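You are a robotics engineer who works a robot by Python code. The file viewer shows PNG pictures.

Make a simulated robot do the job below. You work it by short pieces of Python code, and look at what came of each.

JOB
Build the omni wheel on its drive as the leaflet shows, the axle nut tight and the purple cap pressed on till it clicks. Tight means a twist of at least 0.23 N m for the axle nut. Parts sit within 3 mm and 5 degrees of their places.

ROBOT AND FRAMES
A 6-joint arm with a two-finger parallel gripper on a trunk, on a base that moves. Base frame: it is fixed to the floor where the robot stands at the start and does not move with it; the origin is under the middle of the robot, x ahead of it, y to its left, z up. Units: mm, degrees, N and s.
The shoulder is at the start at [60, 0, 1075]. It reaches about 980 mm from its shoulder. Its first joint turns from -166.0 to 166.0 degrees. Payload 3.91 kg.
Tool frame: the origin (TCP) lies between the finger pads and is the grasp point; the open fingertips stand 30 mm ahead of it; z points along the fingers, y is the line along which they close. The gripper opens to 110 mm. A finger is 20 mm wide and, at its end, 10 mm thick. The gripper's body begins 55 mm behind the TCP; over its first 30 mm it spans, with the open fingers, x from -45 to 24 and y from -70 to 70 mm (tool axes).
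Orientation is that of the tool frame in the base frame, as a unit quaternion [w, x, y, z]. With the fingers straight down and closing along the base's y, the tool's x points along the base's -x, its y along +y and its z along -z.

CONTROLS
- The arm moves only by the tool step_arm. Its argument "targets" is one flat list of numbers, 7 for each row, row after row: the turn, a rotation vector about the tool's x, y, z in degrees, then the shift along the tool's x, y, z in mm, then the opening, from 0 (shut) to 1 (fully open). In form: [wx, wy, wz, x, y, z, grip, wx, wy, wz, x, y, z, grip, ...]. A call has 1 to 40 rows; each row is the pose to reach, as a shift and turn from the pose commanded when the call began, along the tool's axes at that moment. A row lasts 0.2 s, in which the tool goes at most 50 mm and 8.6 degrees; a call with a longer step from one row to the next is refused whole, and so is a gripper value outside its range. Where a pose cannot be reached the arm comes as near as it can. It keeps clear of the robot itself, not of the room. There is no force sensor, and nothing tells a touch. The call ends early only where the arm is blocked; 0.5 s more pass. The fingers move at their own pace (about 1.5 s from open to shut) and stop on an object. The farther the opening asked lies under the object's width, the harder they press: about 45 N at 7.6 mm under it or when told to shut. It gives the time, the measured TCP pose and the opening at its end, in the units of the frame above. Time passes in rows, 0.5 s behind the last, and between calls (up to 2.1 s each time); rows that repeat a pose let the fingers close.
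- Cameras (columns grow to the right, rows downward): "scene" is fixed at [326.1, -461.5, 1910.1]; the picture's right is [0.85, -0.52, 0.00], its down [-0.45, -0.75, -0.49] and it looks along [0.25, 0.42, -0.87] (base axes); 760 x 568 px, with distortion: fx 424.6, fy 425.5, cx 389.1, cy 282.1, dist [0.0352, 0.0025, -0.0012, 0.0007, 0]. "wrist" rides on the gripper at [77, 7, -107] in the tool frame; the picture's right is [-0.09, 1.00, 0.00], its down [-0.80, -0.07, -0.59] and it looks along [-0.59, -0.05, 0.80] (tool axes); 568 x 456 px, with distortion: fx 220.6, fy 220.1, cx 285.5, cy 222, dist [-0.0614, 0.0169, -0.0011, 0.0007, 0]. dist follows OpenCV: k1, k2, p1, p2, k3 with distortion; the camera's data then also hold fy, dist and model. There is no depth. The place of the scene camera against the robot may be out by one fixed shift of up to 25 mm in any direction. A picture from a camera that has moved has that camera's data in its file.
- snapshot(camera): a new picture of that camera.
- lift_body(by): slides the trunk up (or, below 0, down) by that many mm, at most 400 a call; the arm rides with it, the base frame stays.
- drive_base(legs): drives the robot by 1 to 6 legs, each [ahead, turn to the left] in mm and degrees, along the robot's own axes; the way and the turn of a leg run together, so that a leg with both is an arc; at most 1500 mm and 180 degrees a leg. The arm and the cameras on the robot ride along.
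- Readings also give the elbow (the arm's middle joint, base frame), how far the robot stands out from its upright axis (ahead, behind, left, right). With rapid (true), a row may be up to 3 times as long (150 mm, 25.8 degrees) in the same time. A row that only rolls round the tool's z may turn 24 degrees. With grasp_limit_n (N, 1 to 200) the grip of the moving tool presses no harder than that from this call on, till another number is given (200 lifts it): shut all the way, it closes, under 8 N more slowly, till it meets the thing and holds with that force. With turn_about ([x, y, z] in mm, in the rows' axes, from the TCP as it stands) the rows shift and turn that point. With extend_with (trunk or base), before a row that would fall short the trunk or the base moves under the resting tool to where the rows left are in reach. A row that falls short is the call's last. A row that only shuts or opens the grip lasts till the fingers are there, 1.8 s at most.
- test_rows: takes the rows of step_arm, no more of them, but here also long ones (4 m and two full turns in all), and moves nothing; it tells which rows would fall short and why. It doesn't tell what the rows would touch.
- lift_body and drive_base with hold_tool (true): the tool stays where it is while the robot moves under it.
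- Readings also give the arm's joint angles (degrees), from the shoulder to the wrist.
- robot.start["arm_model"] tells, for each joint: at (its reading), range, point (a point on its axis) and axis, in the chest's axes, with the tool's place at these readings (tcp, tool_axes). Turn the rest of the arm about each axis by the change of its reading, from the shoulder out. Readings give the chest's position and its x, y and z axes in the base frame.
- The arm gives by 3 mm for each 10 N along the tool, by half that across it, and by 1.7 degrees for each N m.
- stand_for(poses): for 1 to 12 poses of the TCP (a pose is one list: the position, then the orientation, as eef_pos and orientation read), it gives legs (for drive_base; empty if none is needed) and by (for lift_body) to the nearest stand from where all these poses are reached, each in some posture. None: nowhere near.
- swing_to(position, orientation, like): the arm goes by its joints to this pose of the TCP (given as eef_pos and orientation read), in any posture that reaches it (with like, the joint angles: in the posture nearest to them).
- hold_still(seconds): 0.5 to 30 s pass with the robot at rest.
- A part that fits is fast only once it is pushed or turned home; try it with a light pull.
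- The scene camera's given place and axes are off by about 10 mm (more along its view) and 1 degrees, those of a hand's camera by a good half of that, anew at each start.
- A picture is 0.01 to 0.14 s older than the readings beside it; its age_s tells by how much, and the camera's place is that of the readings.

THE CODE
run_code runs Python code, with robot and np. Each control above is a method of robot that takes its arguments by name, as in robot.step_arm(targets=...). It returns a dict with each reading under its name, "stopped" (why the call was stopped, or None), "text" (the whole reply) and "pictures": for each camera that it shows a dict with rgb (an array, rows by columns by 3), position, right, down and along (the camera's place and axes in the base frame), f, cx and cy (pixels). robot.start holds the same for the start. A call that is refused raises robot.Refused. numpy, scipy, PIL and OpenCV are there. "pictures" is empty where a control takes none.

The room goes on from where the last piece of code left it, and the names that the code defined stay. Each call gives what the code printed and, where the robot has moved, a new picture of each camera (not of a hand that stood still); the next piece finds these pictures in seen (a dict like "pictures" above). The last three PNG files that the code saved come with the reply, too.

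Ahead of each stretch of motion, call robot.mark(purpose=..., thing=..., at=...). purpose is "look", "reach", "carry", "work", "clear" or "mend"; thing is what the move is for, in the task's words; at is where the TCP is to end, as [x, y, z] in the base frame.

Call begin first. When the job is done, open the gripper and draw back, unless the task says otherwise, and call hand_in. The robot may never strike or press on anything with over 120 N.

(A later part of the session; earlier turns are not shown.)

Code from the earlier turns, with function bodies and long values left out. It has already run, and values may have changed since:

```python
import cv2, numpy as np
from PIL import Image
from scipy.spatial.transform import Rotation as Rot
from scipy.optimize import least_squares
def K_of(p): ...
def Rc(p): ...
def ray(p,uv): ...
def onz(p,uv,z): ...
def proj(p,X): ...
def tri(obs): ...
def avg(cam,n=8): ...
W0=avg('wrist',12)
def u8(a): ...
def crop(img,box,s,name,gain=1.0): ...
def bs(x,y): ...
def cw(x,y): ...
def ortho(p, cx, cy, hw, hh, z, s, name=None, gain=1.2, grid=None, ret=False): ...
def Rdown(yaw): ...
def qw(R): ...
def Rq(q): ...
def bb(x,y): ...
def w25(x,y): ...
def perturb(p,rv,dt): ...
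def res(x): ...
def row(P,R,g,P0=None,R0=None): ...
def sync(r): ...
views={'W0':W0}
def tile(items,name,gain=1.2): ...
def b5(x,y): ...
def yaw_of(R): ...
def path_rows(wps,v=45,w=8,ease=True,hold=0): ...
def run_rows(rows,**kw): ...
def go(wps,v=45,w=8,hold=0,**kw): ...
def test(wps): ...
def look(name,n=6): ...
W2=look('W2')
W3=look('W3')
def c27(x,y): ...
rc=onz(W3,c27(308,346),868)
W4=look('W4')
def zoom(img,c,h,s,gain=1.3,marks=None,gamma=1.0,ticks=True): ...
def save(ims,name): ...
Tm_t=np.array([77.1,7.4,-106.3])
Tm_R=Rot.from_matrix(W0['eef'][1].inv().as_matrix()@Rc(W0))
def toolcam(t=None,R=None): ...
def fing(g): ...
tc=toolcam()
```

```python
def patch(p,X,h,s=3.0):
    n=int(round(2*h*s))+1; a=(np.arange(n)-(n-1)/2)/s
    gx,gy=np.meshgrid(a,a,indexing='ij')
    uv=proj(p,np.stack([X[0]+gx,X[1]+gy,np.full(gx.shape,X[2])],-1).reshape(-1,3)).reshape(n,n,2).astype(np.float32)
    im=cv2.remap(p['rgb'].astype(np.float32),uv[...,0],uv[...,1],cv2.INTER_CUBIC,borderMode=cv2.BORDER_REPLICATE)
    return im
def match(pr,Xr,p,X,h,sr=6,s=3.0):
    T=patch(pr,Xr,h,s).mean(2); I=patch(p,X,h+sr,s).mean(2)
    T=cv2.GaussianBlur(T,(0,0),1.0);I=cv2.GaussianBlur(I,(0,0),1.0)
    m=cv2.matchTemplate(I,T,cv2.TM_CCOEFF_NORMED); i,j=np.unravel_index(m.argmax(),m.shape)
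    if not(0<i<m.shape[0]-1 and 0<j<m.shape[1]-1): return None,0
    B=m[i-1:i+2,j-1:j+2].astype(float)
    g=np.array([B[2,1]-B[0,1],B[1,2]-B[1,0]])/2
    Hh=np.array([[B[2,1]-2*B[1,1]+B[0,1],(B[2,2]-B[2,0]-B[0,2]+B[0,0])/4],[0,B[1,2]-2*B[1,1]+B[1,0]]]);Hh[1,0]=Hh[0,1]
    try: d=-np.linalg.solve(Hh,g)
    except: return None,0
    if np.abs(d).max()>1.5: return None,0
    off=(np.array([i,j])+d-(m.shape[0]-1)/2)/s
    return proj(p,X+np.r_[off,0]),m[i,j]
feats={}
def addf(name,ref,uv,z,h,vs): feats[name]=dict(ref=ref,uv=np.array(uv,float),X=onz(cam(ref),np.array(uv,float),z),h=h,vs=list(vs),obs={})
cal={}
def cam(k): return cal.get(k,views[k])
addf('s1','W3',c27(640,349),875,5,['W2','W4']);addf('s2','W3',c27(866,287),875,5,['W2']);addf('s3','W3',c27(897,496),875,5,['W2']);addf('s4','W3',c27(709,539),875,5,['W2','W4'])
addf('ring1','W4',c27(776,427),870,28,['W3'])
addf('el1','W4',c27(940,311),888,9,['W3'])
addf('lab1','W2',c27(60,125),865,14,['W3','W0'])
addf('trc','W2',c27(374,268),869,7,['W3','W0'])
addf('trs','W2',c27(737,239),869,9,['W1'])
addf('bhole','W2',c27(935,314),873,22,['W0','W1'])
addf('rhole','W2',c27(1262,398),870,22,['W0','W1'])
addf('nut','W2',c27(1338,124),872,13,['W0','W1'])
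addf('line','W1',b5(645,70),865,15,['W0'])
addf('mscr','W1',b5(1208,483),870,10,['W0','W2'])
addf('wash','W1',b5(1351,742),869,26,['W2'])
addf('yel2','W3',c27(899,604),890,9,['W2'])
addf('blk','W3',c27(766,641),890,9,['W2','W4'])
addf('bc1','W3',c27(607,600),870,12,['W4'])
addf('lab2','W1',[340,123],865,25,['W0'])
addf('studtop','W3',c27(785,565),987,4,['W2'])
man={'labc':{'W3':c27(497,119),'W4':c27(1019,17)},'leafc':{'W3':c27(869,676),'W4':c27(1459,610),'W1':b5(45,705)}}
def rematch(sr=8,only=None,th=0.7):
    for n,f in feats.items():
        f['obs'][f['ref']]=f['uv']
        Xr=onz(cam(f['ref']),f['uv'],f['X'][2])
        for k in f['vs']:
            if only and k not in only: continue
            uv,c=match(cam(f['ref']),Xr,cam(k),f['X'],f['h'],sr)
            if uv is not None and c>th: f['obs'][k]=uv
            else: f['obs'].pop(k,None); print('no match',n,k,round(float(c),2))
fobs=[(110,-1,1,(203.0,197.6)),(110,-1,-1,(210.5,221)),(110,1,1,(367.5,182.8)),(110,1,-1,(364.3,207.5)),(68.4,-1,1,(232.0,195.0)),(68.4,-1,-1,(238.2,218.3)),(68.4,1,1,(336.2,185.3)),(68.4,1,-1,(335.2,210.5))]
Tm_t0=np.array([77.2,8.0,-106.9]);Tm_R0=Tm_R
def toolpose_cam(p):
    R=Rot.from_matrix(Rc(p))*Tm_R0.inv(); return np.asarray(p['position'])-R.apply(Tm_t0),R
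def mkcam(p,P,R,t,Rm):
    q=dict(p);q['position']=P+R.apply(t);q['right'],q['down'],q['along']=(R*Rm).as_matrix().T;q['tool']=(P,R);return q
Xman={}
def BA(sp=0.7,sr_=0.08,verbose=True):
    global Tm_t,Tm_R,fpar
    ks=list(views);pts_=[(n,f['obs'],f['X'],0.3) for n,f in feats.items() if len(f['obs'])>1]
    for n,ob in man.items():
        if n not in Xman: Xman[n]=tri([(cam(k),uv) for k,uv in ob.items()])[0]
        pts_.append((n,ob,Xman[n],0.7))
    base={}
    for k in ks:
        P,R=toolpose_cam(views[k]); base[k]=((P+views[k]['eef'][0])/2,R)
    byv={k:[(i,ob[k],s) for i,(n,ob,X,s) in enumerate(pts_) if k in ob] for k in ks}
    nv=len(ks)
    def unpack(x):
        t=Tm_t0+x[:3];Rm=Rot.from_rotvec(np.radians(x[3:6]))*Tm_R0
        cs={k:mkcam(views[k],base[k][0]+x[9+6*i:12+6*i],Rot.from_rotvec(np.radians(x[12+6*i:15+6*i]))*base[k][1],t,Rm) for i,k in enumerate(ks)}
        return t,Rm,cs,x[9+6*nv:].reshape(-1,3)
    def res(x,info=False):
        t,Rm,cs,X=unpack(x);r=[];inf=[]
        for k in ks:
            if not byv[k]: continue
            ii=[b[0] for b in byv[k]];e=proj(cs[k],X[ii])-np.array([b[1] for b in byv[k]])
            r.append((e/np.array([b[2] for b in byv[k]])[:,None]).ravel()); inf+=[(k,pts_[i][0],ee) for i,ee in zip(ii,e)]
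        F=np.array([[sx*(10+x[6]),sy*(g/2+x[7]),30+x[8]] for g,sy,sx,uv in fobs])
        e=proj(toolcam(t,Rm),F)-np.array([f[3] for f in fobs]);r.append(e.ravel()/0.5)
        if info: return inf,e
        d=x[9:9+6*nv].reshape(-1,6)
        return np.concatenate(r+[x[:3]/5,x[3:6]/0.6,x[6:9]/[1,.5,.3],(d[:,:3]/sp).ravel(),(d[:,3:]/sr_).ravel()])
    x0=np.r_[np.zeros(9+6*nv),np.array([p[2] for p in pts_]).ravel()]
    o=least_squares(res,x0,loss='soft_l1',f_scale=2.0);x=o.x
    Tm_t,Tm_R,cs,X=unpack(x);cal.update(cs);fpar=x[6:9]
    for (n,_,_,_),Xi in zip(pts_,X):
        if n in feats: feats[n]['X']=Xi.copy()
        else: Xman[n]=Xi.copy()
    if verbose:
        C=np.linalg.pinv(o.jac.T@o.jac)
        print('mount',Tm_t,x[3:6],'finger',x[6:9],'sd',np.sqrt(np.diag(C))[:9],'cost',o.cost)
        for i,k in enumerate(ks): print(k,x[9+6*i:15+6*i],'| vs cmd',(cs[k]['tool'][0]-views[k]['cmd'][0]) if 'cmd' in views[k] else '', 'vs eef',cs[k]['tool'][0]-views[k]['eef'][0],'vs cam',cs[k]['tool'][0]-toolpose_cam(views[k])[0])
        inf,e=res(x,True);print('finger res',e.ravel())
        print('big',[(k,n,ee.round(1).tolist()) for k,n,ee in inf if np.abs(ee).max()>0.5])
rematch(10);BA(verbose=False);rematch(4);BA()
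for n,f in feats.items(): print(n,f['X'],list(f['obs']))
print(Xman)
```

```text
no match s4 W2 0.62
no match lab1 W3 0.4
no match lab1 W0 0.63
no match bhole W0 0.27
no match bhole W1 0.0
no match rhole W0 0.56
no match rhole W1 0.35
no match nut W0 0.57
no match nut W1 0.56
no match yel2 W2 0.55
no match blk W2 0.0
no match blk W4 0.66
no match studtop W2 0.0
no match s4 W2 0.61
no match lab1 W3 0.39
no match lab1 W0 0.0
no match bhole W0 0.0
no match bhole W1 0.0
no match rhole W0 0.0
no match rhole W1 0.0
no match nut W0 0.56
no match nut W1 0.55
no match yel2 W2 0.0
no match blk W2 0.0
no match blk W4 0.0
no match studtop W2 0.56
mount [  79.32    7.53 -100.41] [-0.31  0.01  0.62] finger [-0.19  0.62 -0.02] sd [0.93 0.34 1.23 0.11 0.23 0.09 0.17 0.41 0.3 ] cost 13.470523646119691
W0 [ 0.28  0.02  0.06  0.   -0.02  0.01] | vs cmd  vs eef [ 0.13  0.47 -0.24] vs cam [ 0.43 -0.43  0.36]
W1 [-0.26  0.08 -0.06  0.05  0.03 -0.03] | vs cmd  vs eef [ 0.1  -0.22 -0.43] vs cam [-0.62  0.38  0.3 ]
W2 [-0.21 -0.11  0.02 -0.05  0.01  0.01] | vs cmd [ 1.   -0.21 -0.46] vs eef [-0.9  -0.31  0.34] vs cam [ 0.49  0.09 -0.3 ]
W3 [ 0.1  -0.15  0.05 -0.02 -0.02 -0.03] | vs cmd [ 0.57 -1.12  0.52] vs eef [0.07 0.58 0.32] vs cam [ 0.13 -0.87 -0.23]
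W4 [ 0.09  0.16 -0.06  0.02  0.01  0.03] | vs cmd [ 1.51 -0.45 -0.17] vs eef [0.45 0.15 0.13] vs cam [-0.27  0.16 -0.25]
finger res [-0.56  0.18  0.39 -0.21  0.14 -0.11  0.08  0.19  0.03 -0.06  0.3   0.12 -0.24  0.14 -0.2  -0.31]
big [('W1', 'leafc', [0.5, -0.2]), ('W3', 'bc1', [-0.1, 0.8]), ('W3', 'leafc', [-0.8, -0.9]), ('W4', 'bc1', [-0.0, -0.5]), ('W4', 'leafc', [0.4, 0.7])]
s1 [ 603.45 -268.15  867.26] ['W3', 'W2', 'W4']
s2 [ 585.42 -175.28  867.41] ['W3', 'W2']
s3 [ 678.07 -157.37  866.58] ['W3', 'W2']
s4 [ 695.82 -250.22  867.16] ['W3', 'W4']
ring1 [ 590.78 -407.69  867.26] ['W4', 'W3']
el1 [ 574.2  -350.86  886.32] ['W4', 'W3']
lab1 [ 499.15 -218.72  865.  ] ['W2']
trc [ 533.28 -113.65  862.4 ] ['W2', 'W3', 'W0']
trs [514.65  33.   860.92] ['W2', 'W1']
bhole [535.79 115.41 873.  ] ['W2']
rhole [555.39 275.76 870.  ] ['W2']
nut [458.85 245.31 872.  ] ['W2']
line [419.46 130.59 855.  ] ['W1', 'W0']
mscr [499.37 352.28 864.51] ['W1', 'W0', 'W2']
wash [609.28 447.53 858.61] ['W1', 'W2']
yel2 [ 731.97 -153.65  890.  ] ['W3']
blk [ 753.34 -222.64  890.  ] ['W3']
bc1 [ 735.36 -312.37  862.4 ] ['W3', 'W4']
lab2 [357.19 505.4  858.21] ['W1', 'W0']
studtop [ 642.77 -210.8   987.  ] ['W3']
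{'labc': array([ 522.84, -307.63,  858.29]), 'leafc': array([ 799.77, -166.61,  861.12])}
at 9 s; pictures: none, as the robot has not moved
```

```python
from scipy.ndimage import map_coordinates, gaussian_filter
def circ(c,r,z,a0=0,a1=360,n=48):
    a=np.radians(np.linspace(a0,a1,n,endpoint=(a1-a0)<360)); 
    return np.c_[c[0]+r*np.cos(a),c[1]+r*np.sin(a),np.full(n,z)],np.c_[-np.sin(a),np.cos(a),np.zeros(n)]
def seg(A,B,n=10,m=0.12):
    A=np.asarray(A,float);B=np.asarray(B,float);t=np.linspace(m,1-m,n)[:,None]
    return A+(B-A)*t,np.tile((B-A)/np.linalg.norm(B-A),(n,1))
def cat(l): return np.vstack([a for a,b in l]),np.vstack([b for a,b in l])
def poly(c,r,a,z,n=5): 
    an=np.radians(a+np.arange(n)*360/n); return np.c_[c[0]+r*np.cos(an),c[1]+r*np.sin(an),np.full(n,z)]
def polyl(V,n=12): return cat([seg(V[i],V[(i+1)%len(V)],n,0) for i in range(len(V))])[0]
def findedge(img,uv,nrm,R,pol=0,sig=0.8):
    t=np.arange(-R-1,R+1.01,0.25)
    P=uv[:,None,:]+nrm[:,None,:]*t[None,:,None]
    tg=np.c_[-nrm[:,1],nrm[:,0]]
    if img.ndim==2: img=img[...,None]
    prof=0
    for o in (-0.7,0,0.7):
        Q=P+tg[:,None,:]*o
        prof=prof+np.stack([map_coordinates(img[...,c],[Q[...,1],Q[...,0]],order=1,mode='nearest') for c in range(img.shape[2])],-1)/3
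    g=gaussian_filter(prof,(0,sig*4*0.6,0),order=(0,1,0))*4
    m=np.linalg.norm(g,axis=2) if np.all(np.asarray(pol)==0) else g.mean(2)*np.reshape(pol,(-1,1))
    m2=m*np.exp(-0.5*(t/(R*1.2))**2)
    loc=np.zeros(m.shape,bool);loc[:,1:-1]=(m[:,1:-1]>=m[:,:-2])&(m[:,1:-1]>=m[:,2:]);loc[:,np.abs(t)>R]=False
    i=np.clip(np.where(loc,m2,-1e9).argmax(1),1,len(t)-2);k=np.arange(len(uv))
    a,b,c=m[k,i-1],m[k,i],m[k,i+1];d=np.clip(0.5*(a-c)/np.minimum(a-2*b+c,-1e-9),-1,1)
    ok=loc[k,i]&(uv[:,0]>2)&(uv[:,1]>2)&(uv[:,0]<img.shape[1]-3)&(uv[:,1]<img.shape[0]-3)
    return t[i]+d*0.25,np.where(ok,b,0)
def efit(model,x0,items,Rs=(4,2.5,1.5,1.5),prior=None,minG=4,verbose=True):
    """model(x,key)->(X,T); items: list of (key,cam,img)"""
    x=np.array(x0,float)
    for R in Rs:
        data=[]
        for key,p,img in items:
            m=model(x,key);X,T=m[:2];uv=proj(p,X);d=proj(p,X+T*0.1)-uv;d/=np.linalg.norm(d,axis=1)[:,None];nr=np.c_[d[:,1],-d[:,0]]
            off,G=findedge(img,uv,nr,R,m[3] if len(m)>3 else 0);ok=G>minG
            if len(m)>2 and m[2] is not None: ok&=m[2]
            data.append((key,p,ok,uv+nr*off[:,None],nr))
        def res(x,raw=False):
            r=[((proj(p,model(x,key)[0])-q)*nr).sum(1)[ok] for key,p,ok,q,nr in data]
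            if raw: return r
            r=np.concatenate(r)/0.3
            return np.r_[r,(x-x0)/np.array(prior)] if prior is not None else r
        o=least_squares(res,x,loss='cauchy',f_scale=1.5);x=o.x
    if verbose: print('fit',x,'n',[int(d[2].sum()) for d in data],'mad',[round(float(np.median(np.abs(r))),2) if len(r) else None for r in res(x,True)])
    efit.data=data
    return x
def mring(x,key): 
    return cat([circ(x,x[3],x[2]),circ(x,x[4],x[2])])
xr=efit(mring,[590.8,-407.7,866,25,16],[(k,cal[k],cal[k]['rgb']) for k in ('W3','W4')])
save([zoom(cal[k]['rgb'],proj(cal[k],xr[:3]),35,10,1.3,[(proj(cal[k],mring(xr,k)[0]),(255,0,0))]) for k in ('W3','W4')],'a.png')
print(tri([(cal['W2'],c27(10,642)),(cal['W3'],c27(785,565))]))
save([zoom(cal['W2']['rgb'],(55,200),55,7,1.6),zoom(cal['W3']['rgb'],(289,175),(35,45),10,1.6)],'b.png')
```

```text
fit [ 592.33 -409.04  867.03   24.67   16.26] n [96, 96] mad [0.13, 0.12]
(array([ 640.86, -212.56,  979.44]), [array([0.1, 0.4]), array([-0.1, -0.4])])
at 9 s; pictures: a.png, b.png
```

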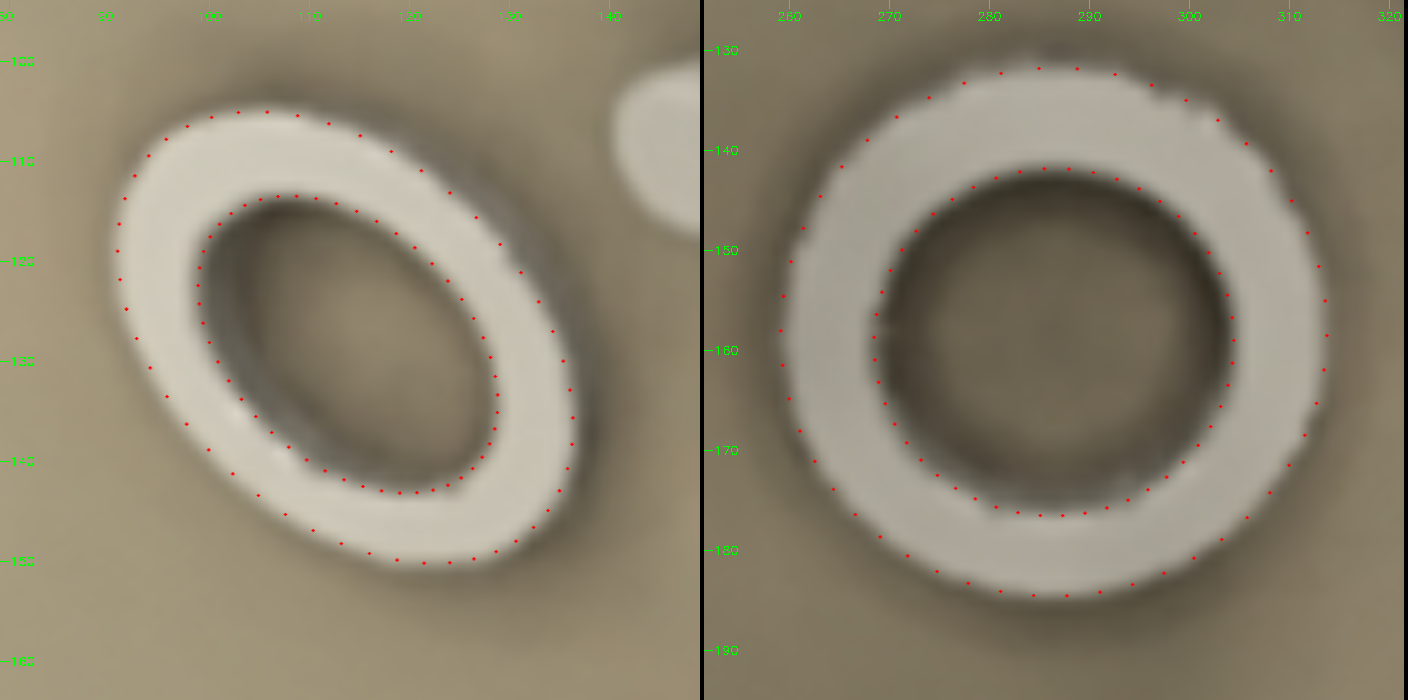

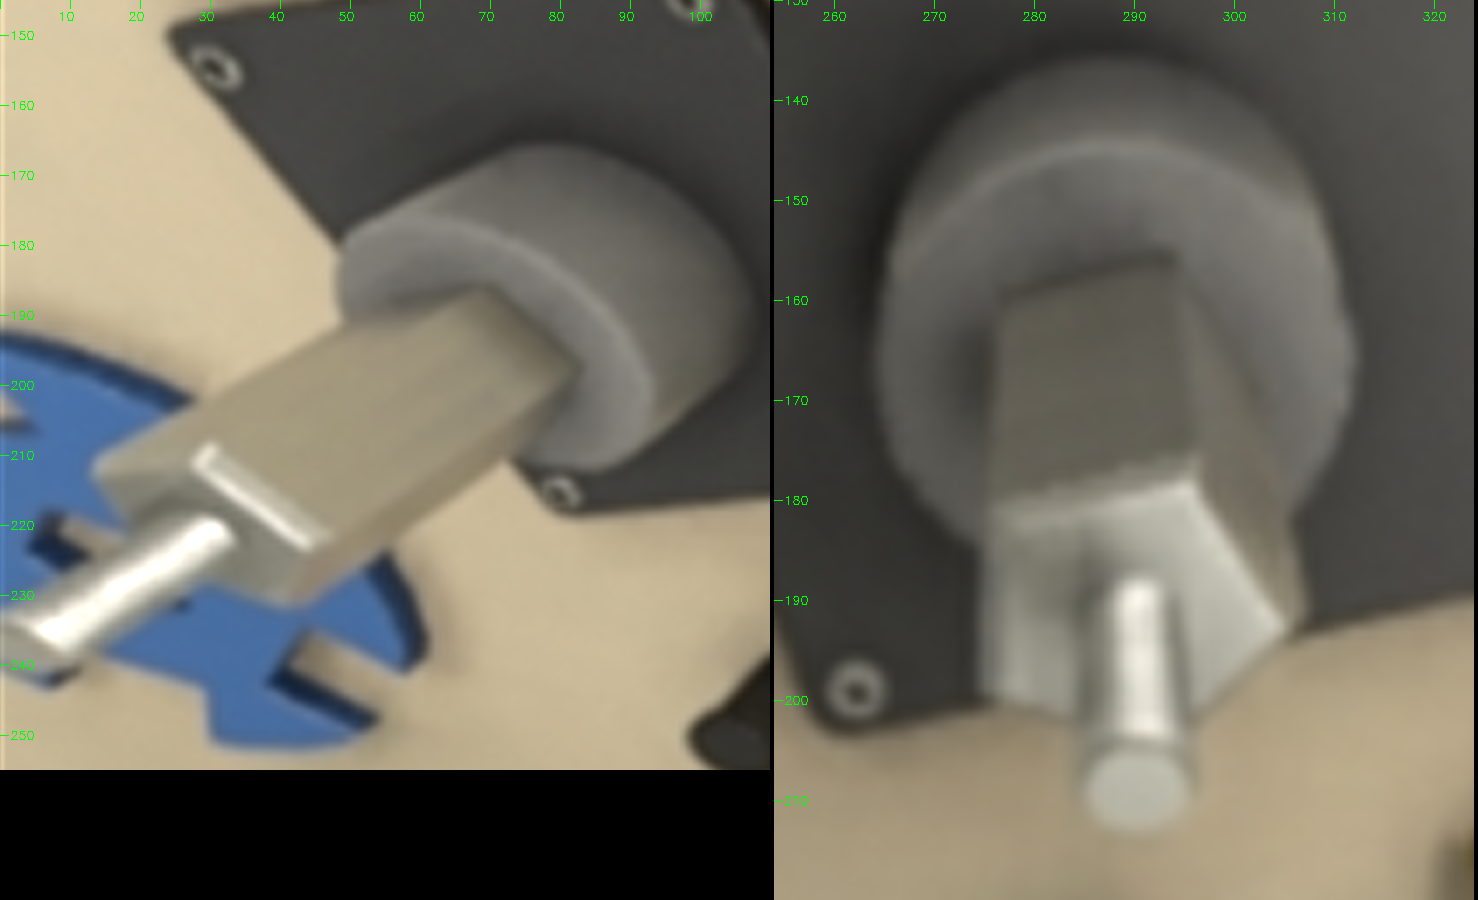

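```python
def z2(x,y): return np.array([0+(x+.5)/7,145+(y+.5)/7])
def z3(x,y): return np.array([254+(x-774+.5)/10,130+(y+.5)/10])
print('base v1',tri([(cal['W2'],z2(490,284)),(cal['W3'],z3(1172,255))]))
print('top v1',tri([(cal['W2'],z2(197,462)),(cal['W3'],z3(1192,485))]))
print('top v2',tri([(cal['W2'],z2(312,545)),(cal['W3'],z3(1283,628))]))
# x: cx,cy,ang,Rp,zsh,ztop,Rh,zstud,rs
def mdrive(x,key):
    c=x[:2];p=cal[key];C=p['position'];l=[]
    Vb=poly(c,x[3],x[2],x[4]);Vt=poly(c,x[3],x[2],x[5])
    az=np.degrees(np.arctan2(C[1]-212.7*-1,C[0]-640.7))
    V0=poly([640.7,-212.7],15,11,0);vis=[]
    for i in range(5):
        m=(V0[i]+V0[(i+1)%5])[:2]/2;n=m-[640.7,-212.7];vis.append(np.dot(n/np.linalg.norm(n),C[:2]-m)>0)
    for i in range(5):
        j=(i+1)%5
        if vis[i]: l.append(seg(Vb[i],Vb[j],8))
        if vis[i]!=vis[i-1]: l.append(seg(Vb[i],Vt[i],14))
        if not vis[i]: l.append(seg(Vt[i],Vt[j],6))
    l.append(circ(c,x[6],x[4],az+85,az+135,10));l.append(circ(c,x[6],x[4],az-135,az-85,10))
    l.append(circ(c,x[6],x[9],az-80,az+80,20))
    l.append(circ(c,x[8],x[7],az+100,az+260,10))
    for s in (-1,1):
        e=np.array([np.cos(np.radians(az+s*88)),np.sin(np.radians(az+s*88))])*x[8]
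        l.append(seg(np.r_[c+e,x[5]+14],np.r_[c+e,x[7]],8))
    return cat(l)
xd=efit(mdrive,[640.7,-212.7,11,15,900,953,25,979.5,4,866],[(k,cal[k],cal[k]['rgb']) for k in ('W2','W3')],Rs=(4,3,2,1.5),minG=2)
save([zoom(cal['W2']['rgb'],(55,200),55,7,1.6,[(proj(cal['W2'],mdrive(xd,'W2')[0]),(255,0,0))]),zoom(cal['W3']['rgb'],(289,175),(35,45),10,1.6,[(proj(cal['W3'],mdrive(xd,'W3')[0]),(255,0,0))])],'b.png')
```

```text
base v1 (array([ 626.83, -206.27,  898.51]), [array([0. , 0.1]), array([-0. , -0.1])])
top v1 (array([ 627.77, -206.64,  952.77]), [array([0.1, 0.2]), array([-0. , -0.2])])
top v2 (array([ 642.37, -198.94,  952.46]), [array([0. , 0.1]), array([-0. , -0.1])])
fit [ 640.42 -212.73   11.31   16.07  897.45  952.26   25.92  982.08    3.21  867.78] n [117, 121] mad [0.21, 0.2]
at 9 s; pictures: b.png
```

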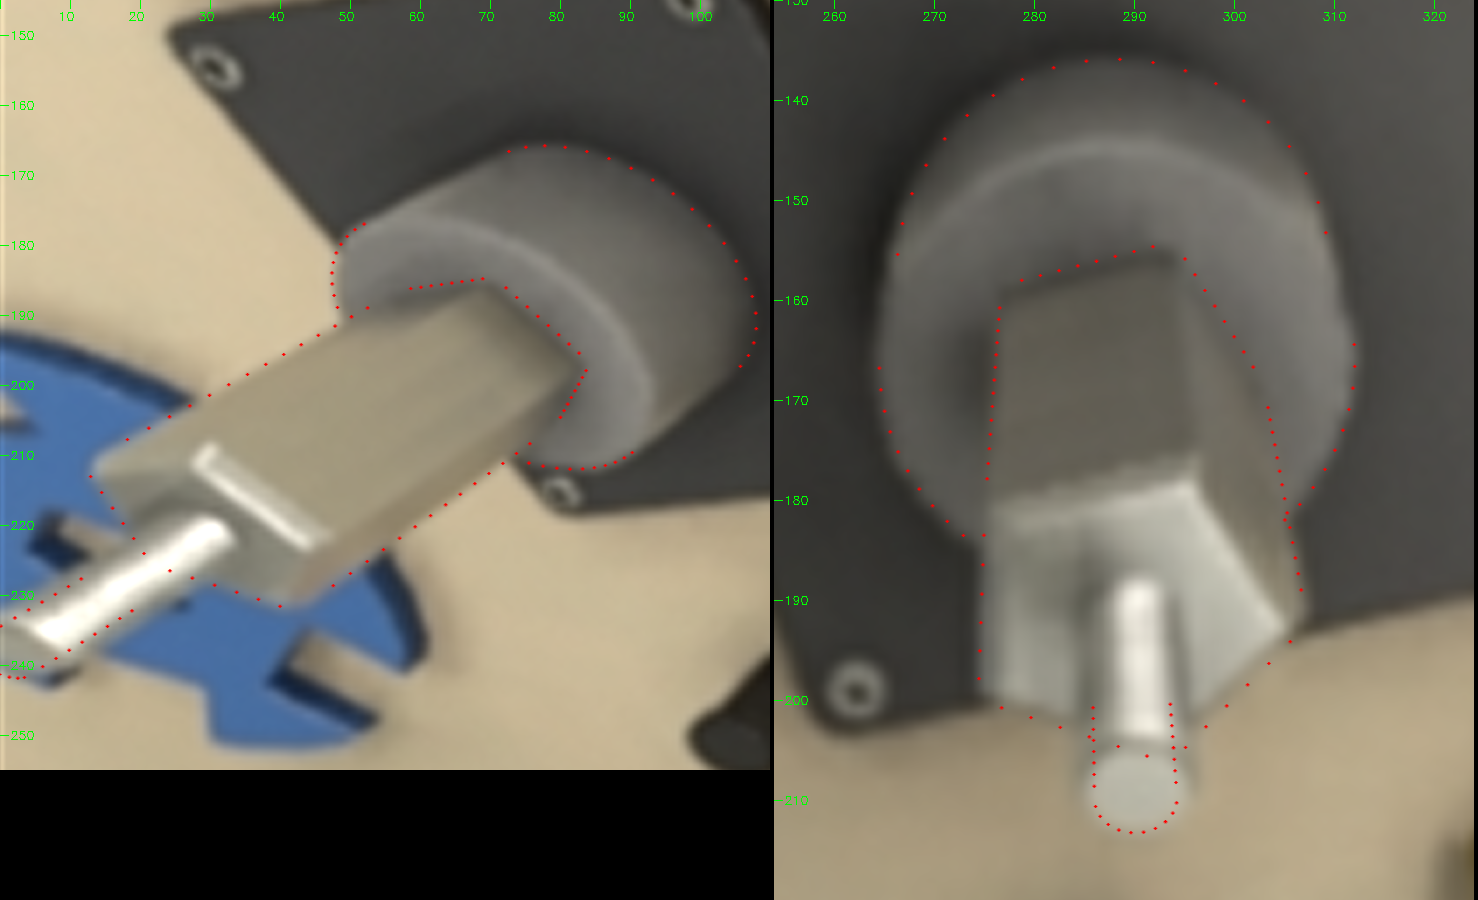

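```python
D=np.array([640.5,-212.7])
off=np.array([1.3,-0.5,-0.1])
def T(x,y,z): return np.array([x,y,z],float)
Pg=T(592.3,-409.0,890.3)-off
go([(Pg+[0,0,12],-20,0.58,35),(Pg,-20,0.56,12)],hold=1)
W5=look('W5')
r=go([(Pg,-20,0.0)],hold=1,grasp_limit_n=30)
W6=look('W6')
save([zoom(W5['rgb'],(285,190),(70,55),5,1.4),zoom(W6['rgb'],(285,190),(70,55),5,1.4)],'a.png')
```

```text
cmd [ 591.  -408.5  890.4] yaw -20.00 meas-cmd [1.2 0.8 0.1] rot [ 0.09 -0.13 -0.04] open 61.5 j [76.8, 43.8, 0.0, 92.7, 0.1, 43.4, -31.5] stop None
cmd [ 591.  -408.5  890.4] yaw -20.00 meas-cmd [1.3 1.  0.2] rot [ 0.09 -0.13 -0.04] open 48.5 j [76.8, 43.8, 0.0, 92.6, 0.1, 43.5, -31.5] stop None
at 11 s; pictures: scene, wrist, a.png
```

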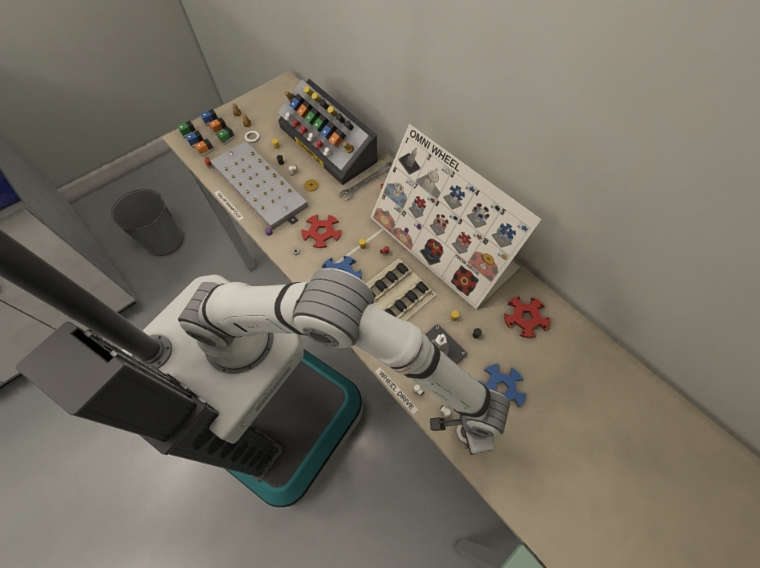

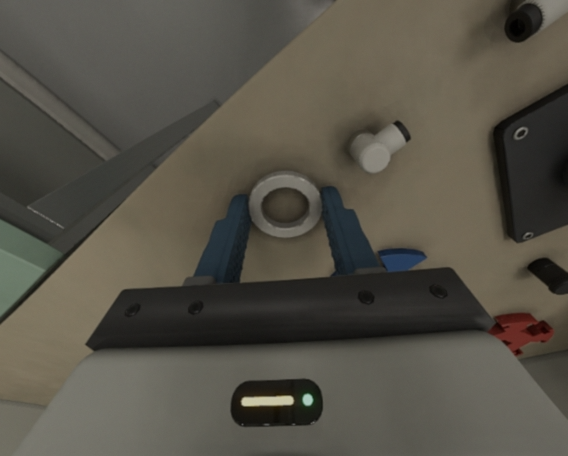

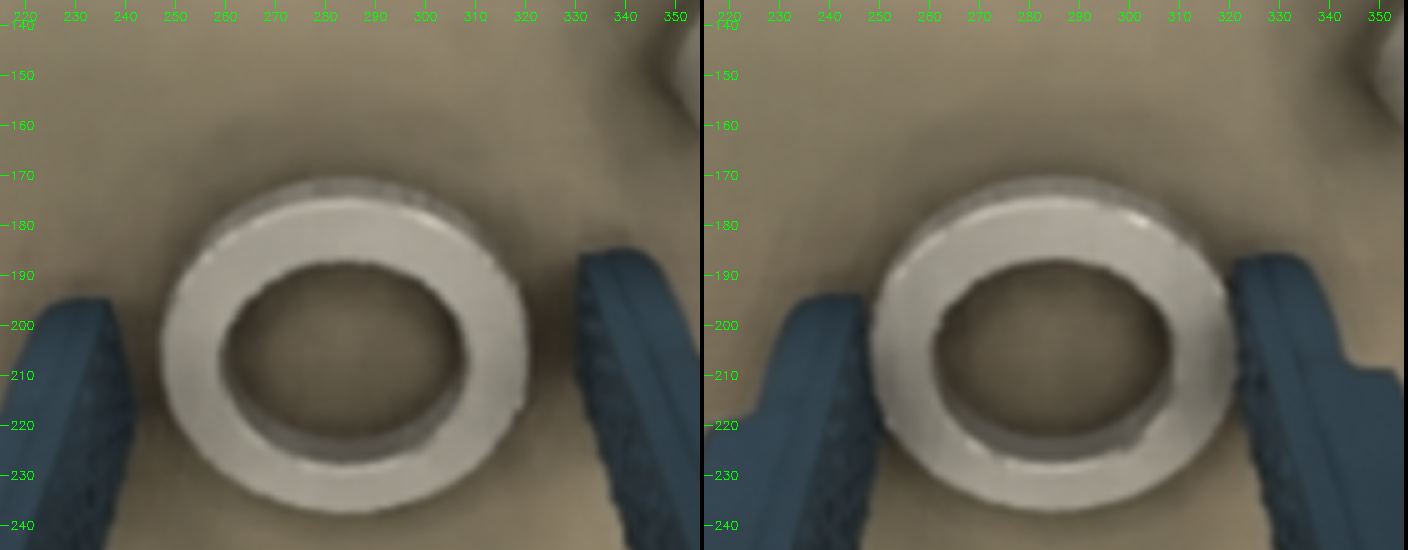

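```python
def tcam(img):
    q=toolcam(); q['rgb']=img; return q
def mringT(x,key):  # tool frame: x,y,ztop,ro,ri,thick
    return cat([circ(x,x[3],x[2],60,300,40),circ(x,x[4],x[2]),circ(x,x[3],x[2]+x[5],-35,35,12),circ(x,x[4],x[2]+x[5],130,230,14)])
for k in ('W5','W6'):
    p=tcam(views[k]['rgb'])
    xt=efit(mringT,[0,0,23.3,24.8,16.3,6],[(k,p,p['rgb'])],prior=[10,10,.5,1,1,10],Rs=(2.5,2,1.5))
    xt2=efit(mringT,[0,0,23.3,25,16.3,6],[(k,p,p['rgb'])],prior=[10,10,10,.01,1,10],Rs=(2.5,2,1.5))
save(zoom(p['rgb'],(285,200),(50,45),8,1.4,[(proj(p,mringT(xt,0)[0]),(255,0,0))]),'a.png')
robot.mark(purpose='carry',thing='first white spacer ring onto the shaft',at=[640.5,-212.7,931])
go([(Pg+[0,0,40],-20,None,25),(T(610,-340,1005),-8,None),(T(635,-240,1022),6,None),(T(*D,1020)-off,11,None,20)],hold=1)
W7=look('W7')
save(zoom(W7['rgb'],(285,180),(70,70),7,1.4),'b.png')
```

```text
fit [-0.78 -0.56 23.31 24.64 16.32  6.22] n [114] mad [0.15]
fit [-1.95 -0.68 25.11 25.   16.56  6.31] n [114] mad [0.15]
fit [-0.62  0.04 23.31 24.65 16.26  6.16] n [114] mad [0.13]
fit [-1.76 -0.07 25.08 25.   16.49  6.25] n [114] mad [0.13]
cmd [ 639.2 -212.2 1020.1] yaw 11.00 meas-cmd [ 1.5  0.1 -0.5] rot [-0.11 -0.01 -0.22] open 48.5 j [57.7, 21.6, 0.0, 108.2, -0.2, 50.1, -42.9] stop None
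at 13 s; pictures: scene, wrist, a.png, b.png
```

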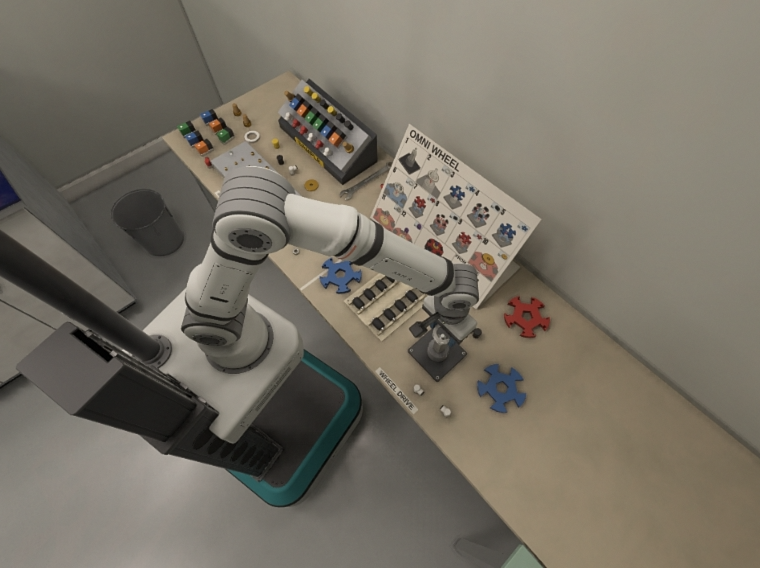

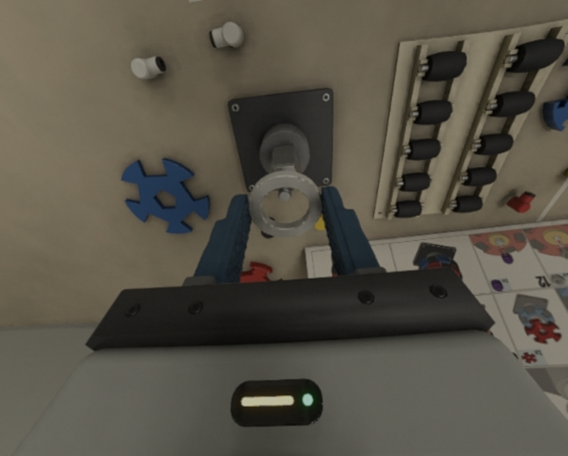

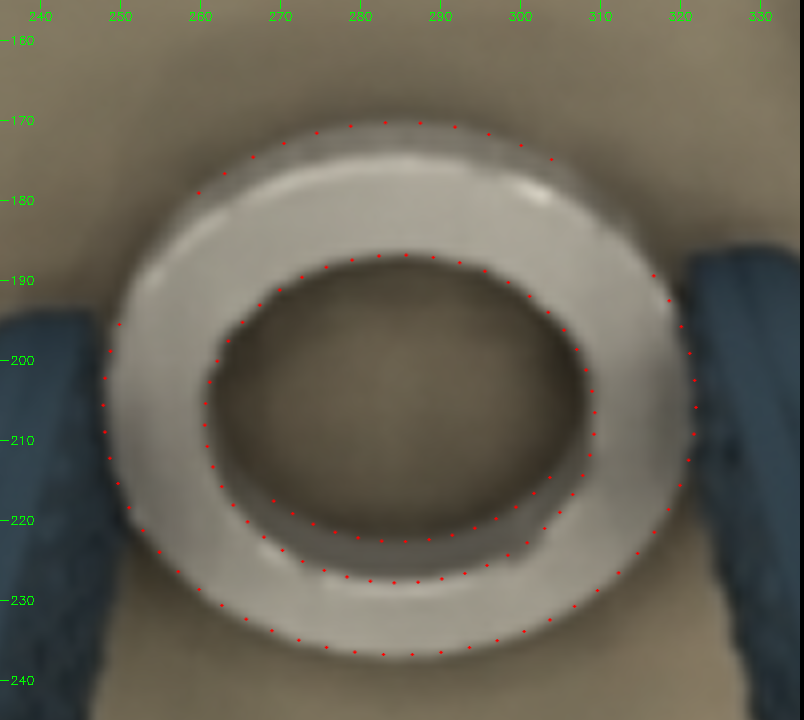

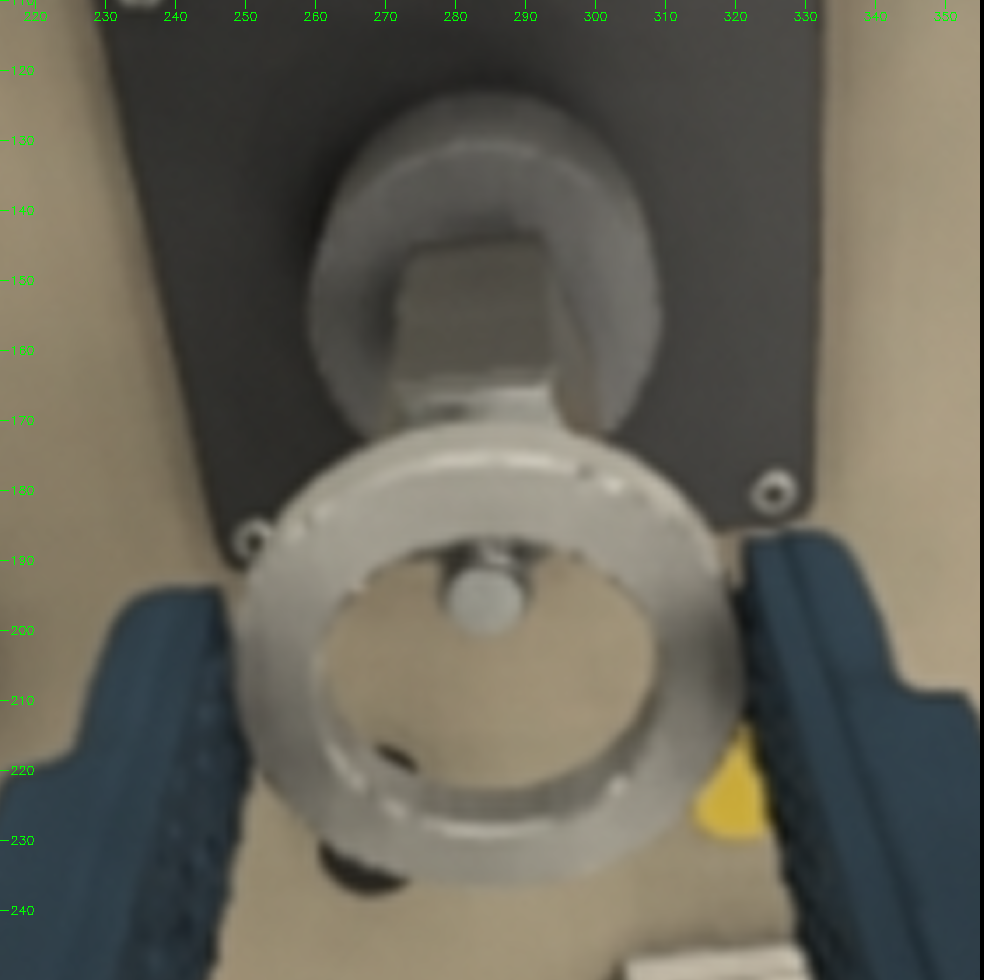

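```python
def precal(k):
    P,R=toolpose_cam(views[k]); cal[k]=mkcam(views[k],(P+views[k]['eef'][0])/2,R,Tm_t,Tm_R); return cal[k]
for k in ('W5','W7'): precal(k)
views.pop('W6',None)
for n in ('s1','s4','el1','ring1'): feats[n]['vs'].append('W5')
for n in ('s1','s2','s3','trc','el1'): feats[n]['vs'].append('W7')
feats['el2']=None; addf('el2','W3',c27(611,178),886,8,['W7'])
feats['bc1']['vs'].append('W7'); feats['studtop']['vs']=['W7'];feats['studtop']['X']=np.array([640.7,-212.7,980.]);feats['studtop']['h']=3.5
for n in ('bhole','rhole','nut','lab1','blk','yel2'): feats.pop(n)
feats['s4']['vs']=['W4','W5']
man['leafc']['W7']=np.array([215+605/7,110+955/7])
man['leafc'].pop('W7')
fobs+=[(61.5,-1,1,(236.8,194.4)),(61.5,1,1,(331.0,185.7)),(48.5,-1,1,(246.5,193.7)),(48.5,1,1,(321.4,186.3))]
rematch(4);BA(verbose=False);rematch(3);BA()
for n,f in feats.items(): print(n,f['X'],list(f['obs']))
print(Xman)
print('screw centre',np.mean([feats[k]['X'] for k in ('s1','s2','s3','s4')],0))
xr=efit(mring,xr,[(k,cal[k],cal[k]['rgb']) for k in ('W3','W4','W5')],Rs=(2,1.5))
xd=efit(mdrive,xd,[(k,cal[k],cal[k]['rgb']) for k in ('W2','W3')],Rs=(2,1.5),minG=2)
p=tcam(W7['rgb']);xt=efit(mringT,xt,[(0,p,p['rgb'])],prior=[10,10,.5,1,1,10],Rs=(2.5,2,1.5))
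P,R=cal['W7']['tool'];print('tool',P,np.degrees((R*Rdown(11).inv()).as_rotvec()),'ring',P+R.apply(xt[:3]))
```

```text
mount [  79.46    7.66 -101.01] [-0.26  0.07  0.63] finger [-0.13  0.83 -0.02] sd [0.81 0.29 1.07 0.09 0.21 0.08 0.15 0.31 0.3 ] cost 21.17802597490023
W0 [ 0.42 -0.    0.11 -0.   -0.04  0.02] | vs cmd  vs eef [ 0.27  0.45 -0.19] vs cam [ 0.57 -0.45  0.41]
W1 [-0.23  0.16 -0.12  0.06  0.03 -0.03] | vs cmd  vs eef [ 0.13 -0.14 -0.49] vs cam [-0.59  0.46  0.25]
W2 [-0.18 -0.18  0.03 -0.06  0.01  0.01] | vs cmd [ 1.02 -0.28 -0.44] vs eef [-0.88 -0.38  0.36] vs cam [ 0.51  0.01 -0.29]
W3 [ 0.11 -0.09 -0.23  0.01 -0.02 -0.04] | vs cmd [ 0.58 -1.06  0.25] vs eef [0.08 0.64 0.05] vs cam [ 0.14 -0.82 -0.5 ]
W4 [-0.01  0.48  0.09  0.03  0.02  0.01] | vs cmd [ 1.4  -0.12 -0.02] vs eef [0.34 0.48 0.28] vs cam [-0.37  0.49 -0.1 ]
W5 [ 0.36 -0.35 -0.34 -0.02  0.02  0.06] | vs cmd [ 1.09  0.33 -0.33] vs eef [-0.11 -0.47 -0.43] vs cam [ 0.82 -0.24 -0.25]
W7 [-0.46 -0.    0.46 -0.03 -0.02 -0.04] | vs cmd [ 1.12 -0.04  0.07] vs eef [-0.38 -0.14  0.57] vs cam [-0.54  0.14  0.34]
finger res [-0.5   0.08  0.46 -0.24  0.2  -0.16  0.14  0.22 -0.03 -0.14  0.25  0.11 -0.08  0.07 -0.04 -0.31  0.14 -0.01 -0.11  0.13 -0.14 -0.2  -0.35  0.4 ]
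big [('W1', 'leafc', [0.5, -0.4]), ('W3', 'leafc', [-0.8, -0.8]), ('W4', 'bc1', [0.0, -1.2]), ('W4', 'leafc', [0.4, 0.8])]
s1 [ 602.91 -268.04  868.51] ['W3', 'W2', 'W4', 'W5', 'W7']
s2 [ 584.92 -175.43  868.34] ['W3', 'W2', 'W7']
s3 [ 677.44 -157.49  867.44] ['W3', 'W2', 'W7']
s4 [ 695.01 -250.16  868.12] ['W3', 'W4', 'W5']
ring1 [ 590.24 -407.35  868.08] ['W4', 'W3', 'W5']
el1 [ 573.67 -350.43  887.24] ['W4', 'W3', 'W5', 'W7']
trc [ 532.89 -113.81  863.38] ['W2', 'W3', 'W0', 'W7']
trs [514.22  32.71 861.77] ['W2', 'W1']
line [418.95 130.36 855.95] ['W1', 'W0']
mscr [499.   351.95 864.8 ] ['W1', 'W0', 'W2']
wash [608.9  447.19 858.7 ] ['W1', 'W2']
bc1 [ 733.82 -311.86  862.85] ['W3', 'W4', 'W7']
lab2 [356.75 505.04 858.6 ] ['W1', 'W0']
studtop [ 642.3  -212.53  977.55] ['W3', 'W7']
el2 [ 543.13 -265.28  880.82] ['W3', 'W7']
{'labc': array([ 522.41, -307.32,  859.43]), 'leafc': array([ 798.81, -166.74,  861.89])}
screw centre [ 640.07 -212.78  868.1 ]
fit [ 591.78 -408.6   868.13   24.56   16.21] n [96, 96, 96] mad [0.15, 0.14, 0.14]
fit [ 639.82 -212.69   11.63   16.02  898.45  953.22   25.87  982.68    3.24  868.83] n [117, 121] mad [0.22, 0.22]
fit [-1.   -0.32 23.29 24.6  16.96  7.58] n [112] mad [0.22]
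tool [ 640.32 -212.24 1020.17] [-0.22  0.02 -0.2 ] ring [ 641.36 -212.46  996.88]
at 13 s; pictures: none, as the robot has not moved
```

```python
D=np.array([640.0,-212.7]); off=np.array([1.1,-0.1,0])
go([(T(*D,987)-off,11.2,None,15)],hold=1)
W8=look('W8');precal('W8')
for n in ('s1','s2','el2','trc','el1'): feats[n]['vs'].append('W8')
rematch(3,only=['W8']);BA(verbose=False)
p=cal['W8'];P,R=p['tool'];print('tool',P,np.degrees((R*Rdown(11.2).inv()).as_rotvec()))
rg=P+R.apply([0.1,0,22])
save(zoom(p['rgb'],(285,195),(55,55),9,1.4,[(proj(p,polyl(poly(D,15.5,11.3,953))),(255,0,0)),(proj(p,circ(D,4.8,980)[0]),(0,0,255)),(proj(p,circ(rg,16.3,rg[2])[0]),(0,255,0))]),'b.png')
```

```text
cmd [ 638.9 -212.6  987. ] yaw 11.20 meas-cmd [ 1.6  1.6 -0.1] rot [-0.13  0.1   0.16] open 48.5 j [57.7, 24.3, 0.0, 110.0, -0.2, 45.7, -43.5] stop None
tool [ 639.97 -212.26  986.95] [-0.18  0.1   0.08]
at 14 s; pictures: scene, wrist, b.png
```

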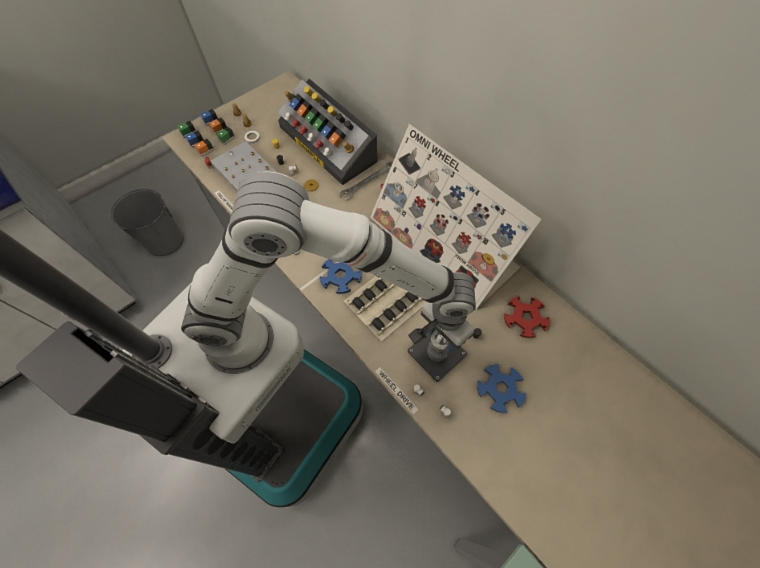

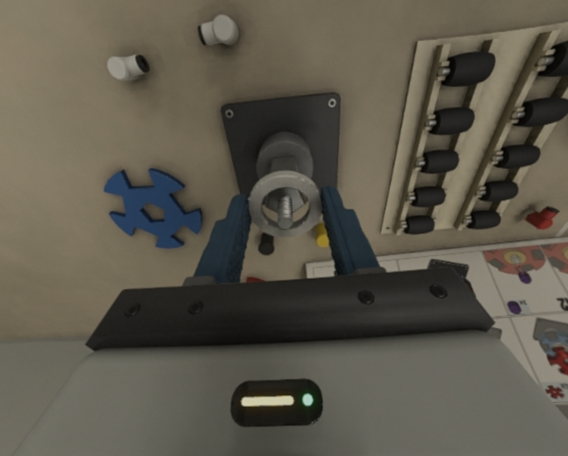

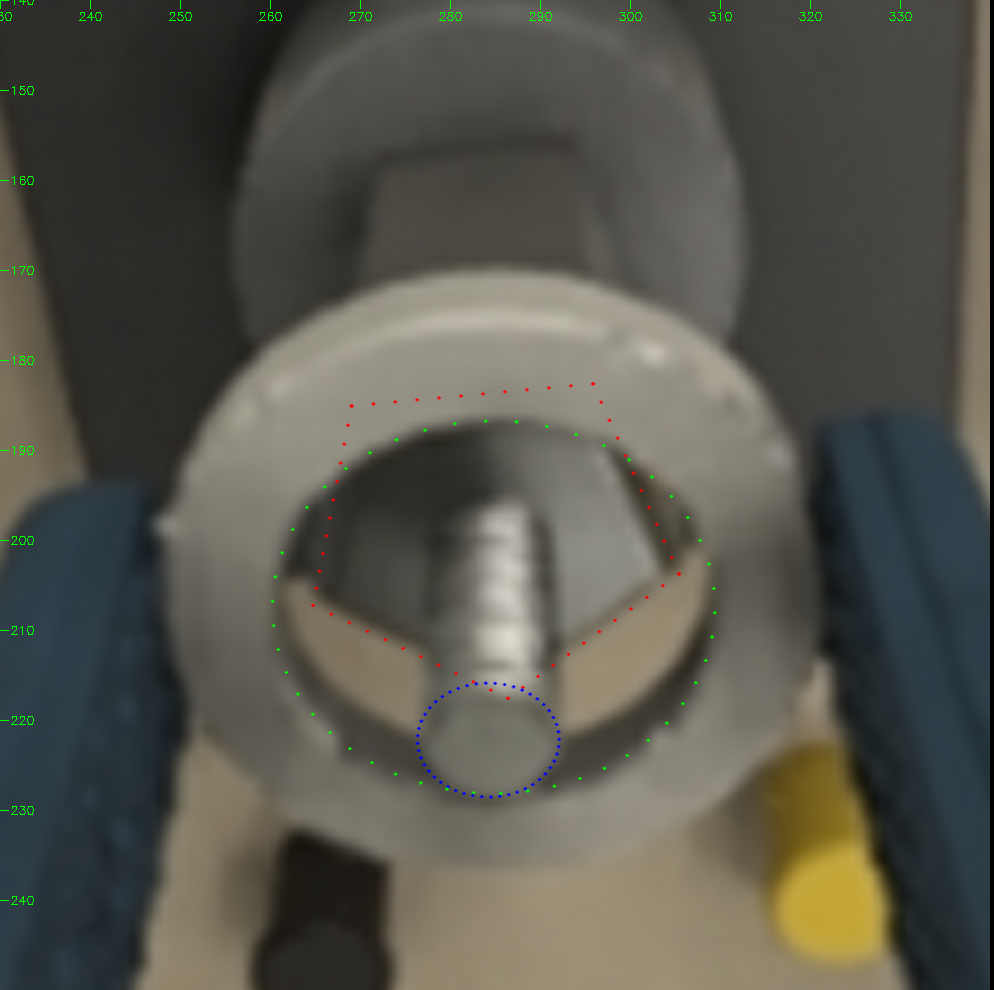

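```python
off=np.array([1.05,0.25,0])
go([(T(*D,977)-off,11.2,None,4),(T(*D,938)-off,11.2,None,12),(T(*D,931)-off,11.2,None,5)],hold=0)
W9=look('W9');precal('W9')
p=tcam(W9['rgb'])
save(zoom(p['rgb'],(285,205),(65,65),8,1.5,[(proj(p,circ([0.1,0],16.3,22)[0]),(0,255,0))]),'b.png')
```

```text
cmd [ 638.95 -212.95  931.  ] yaw 11.20 meas-cmd [0.85 1.35 0.7 ] rot [-0.13  0.1   0.16] open 48.5 j [57.7, 29.8, 0.0, 111.8, -0.3, 38.3, -43.4] stop None
at 17 s; pictures: scene, wrist, b.png
```

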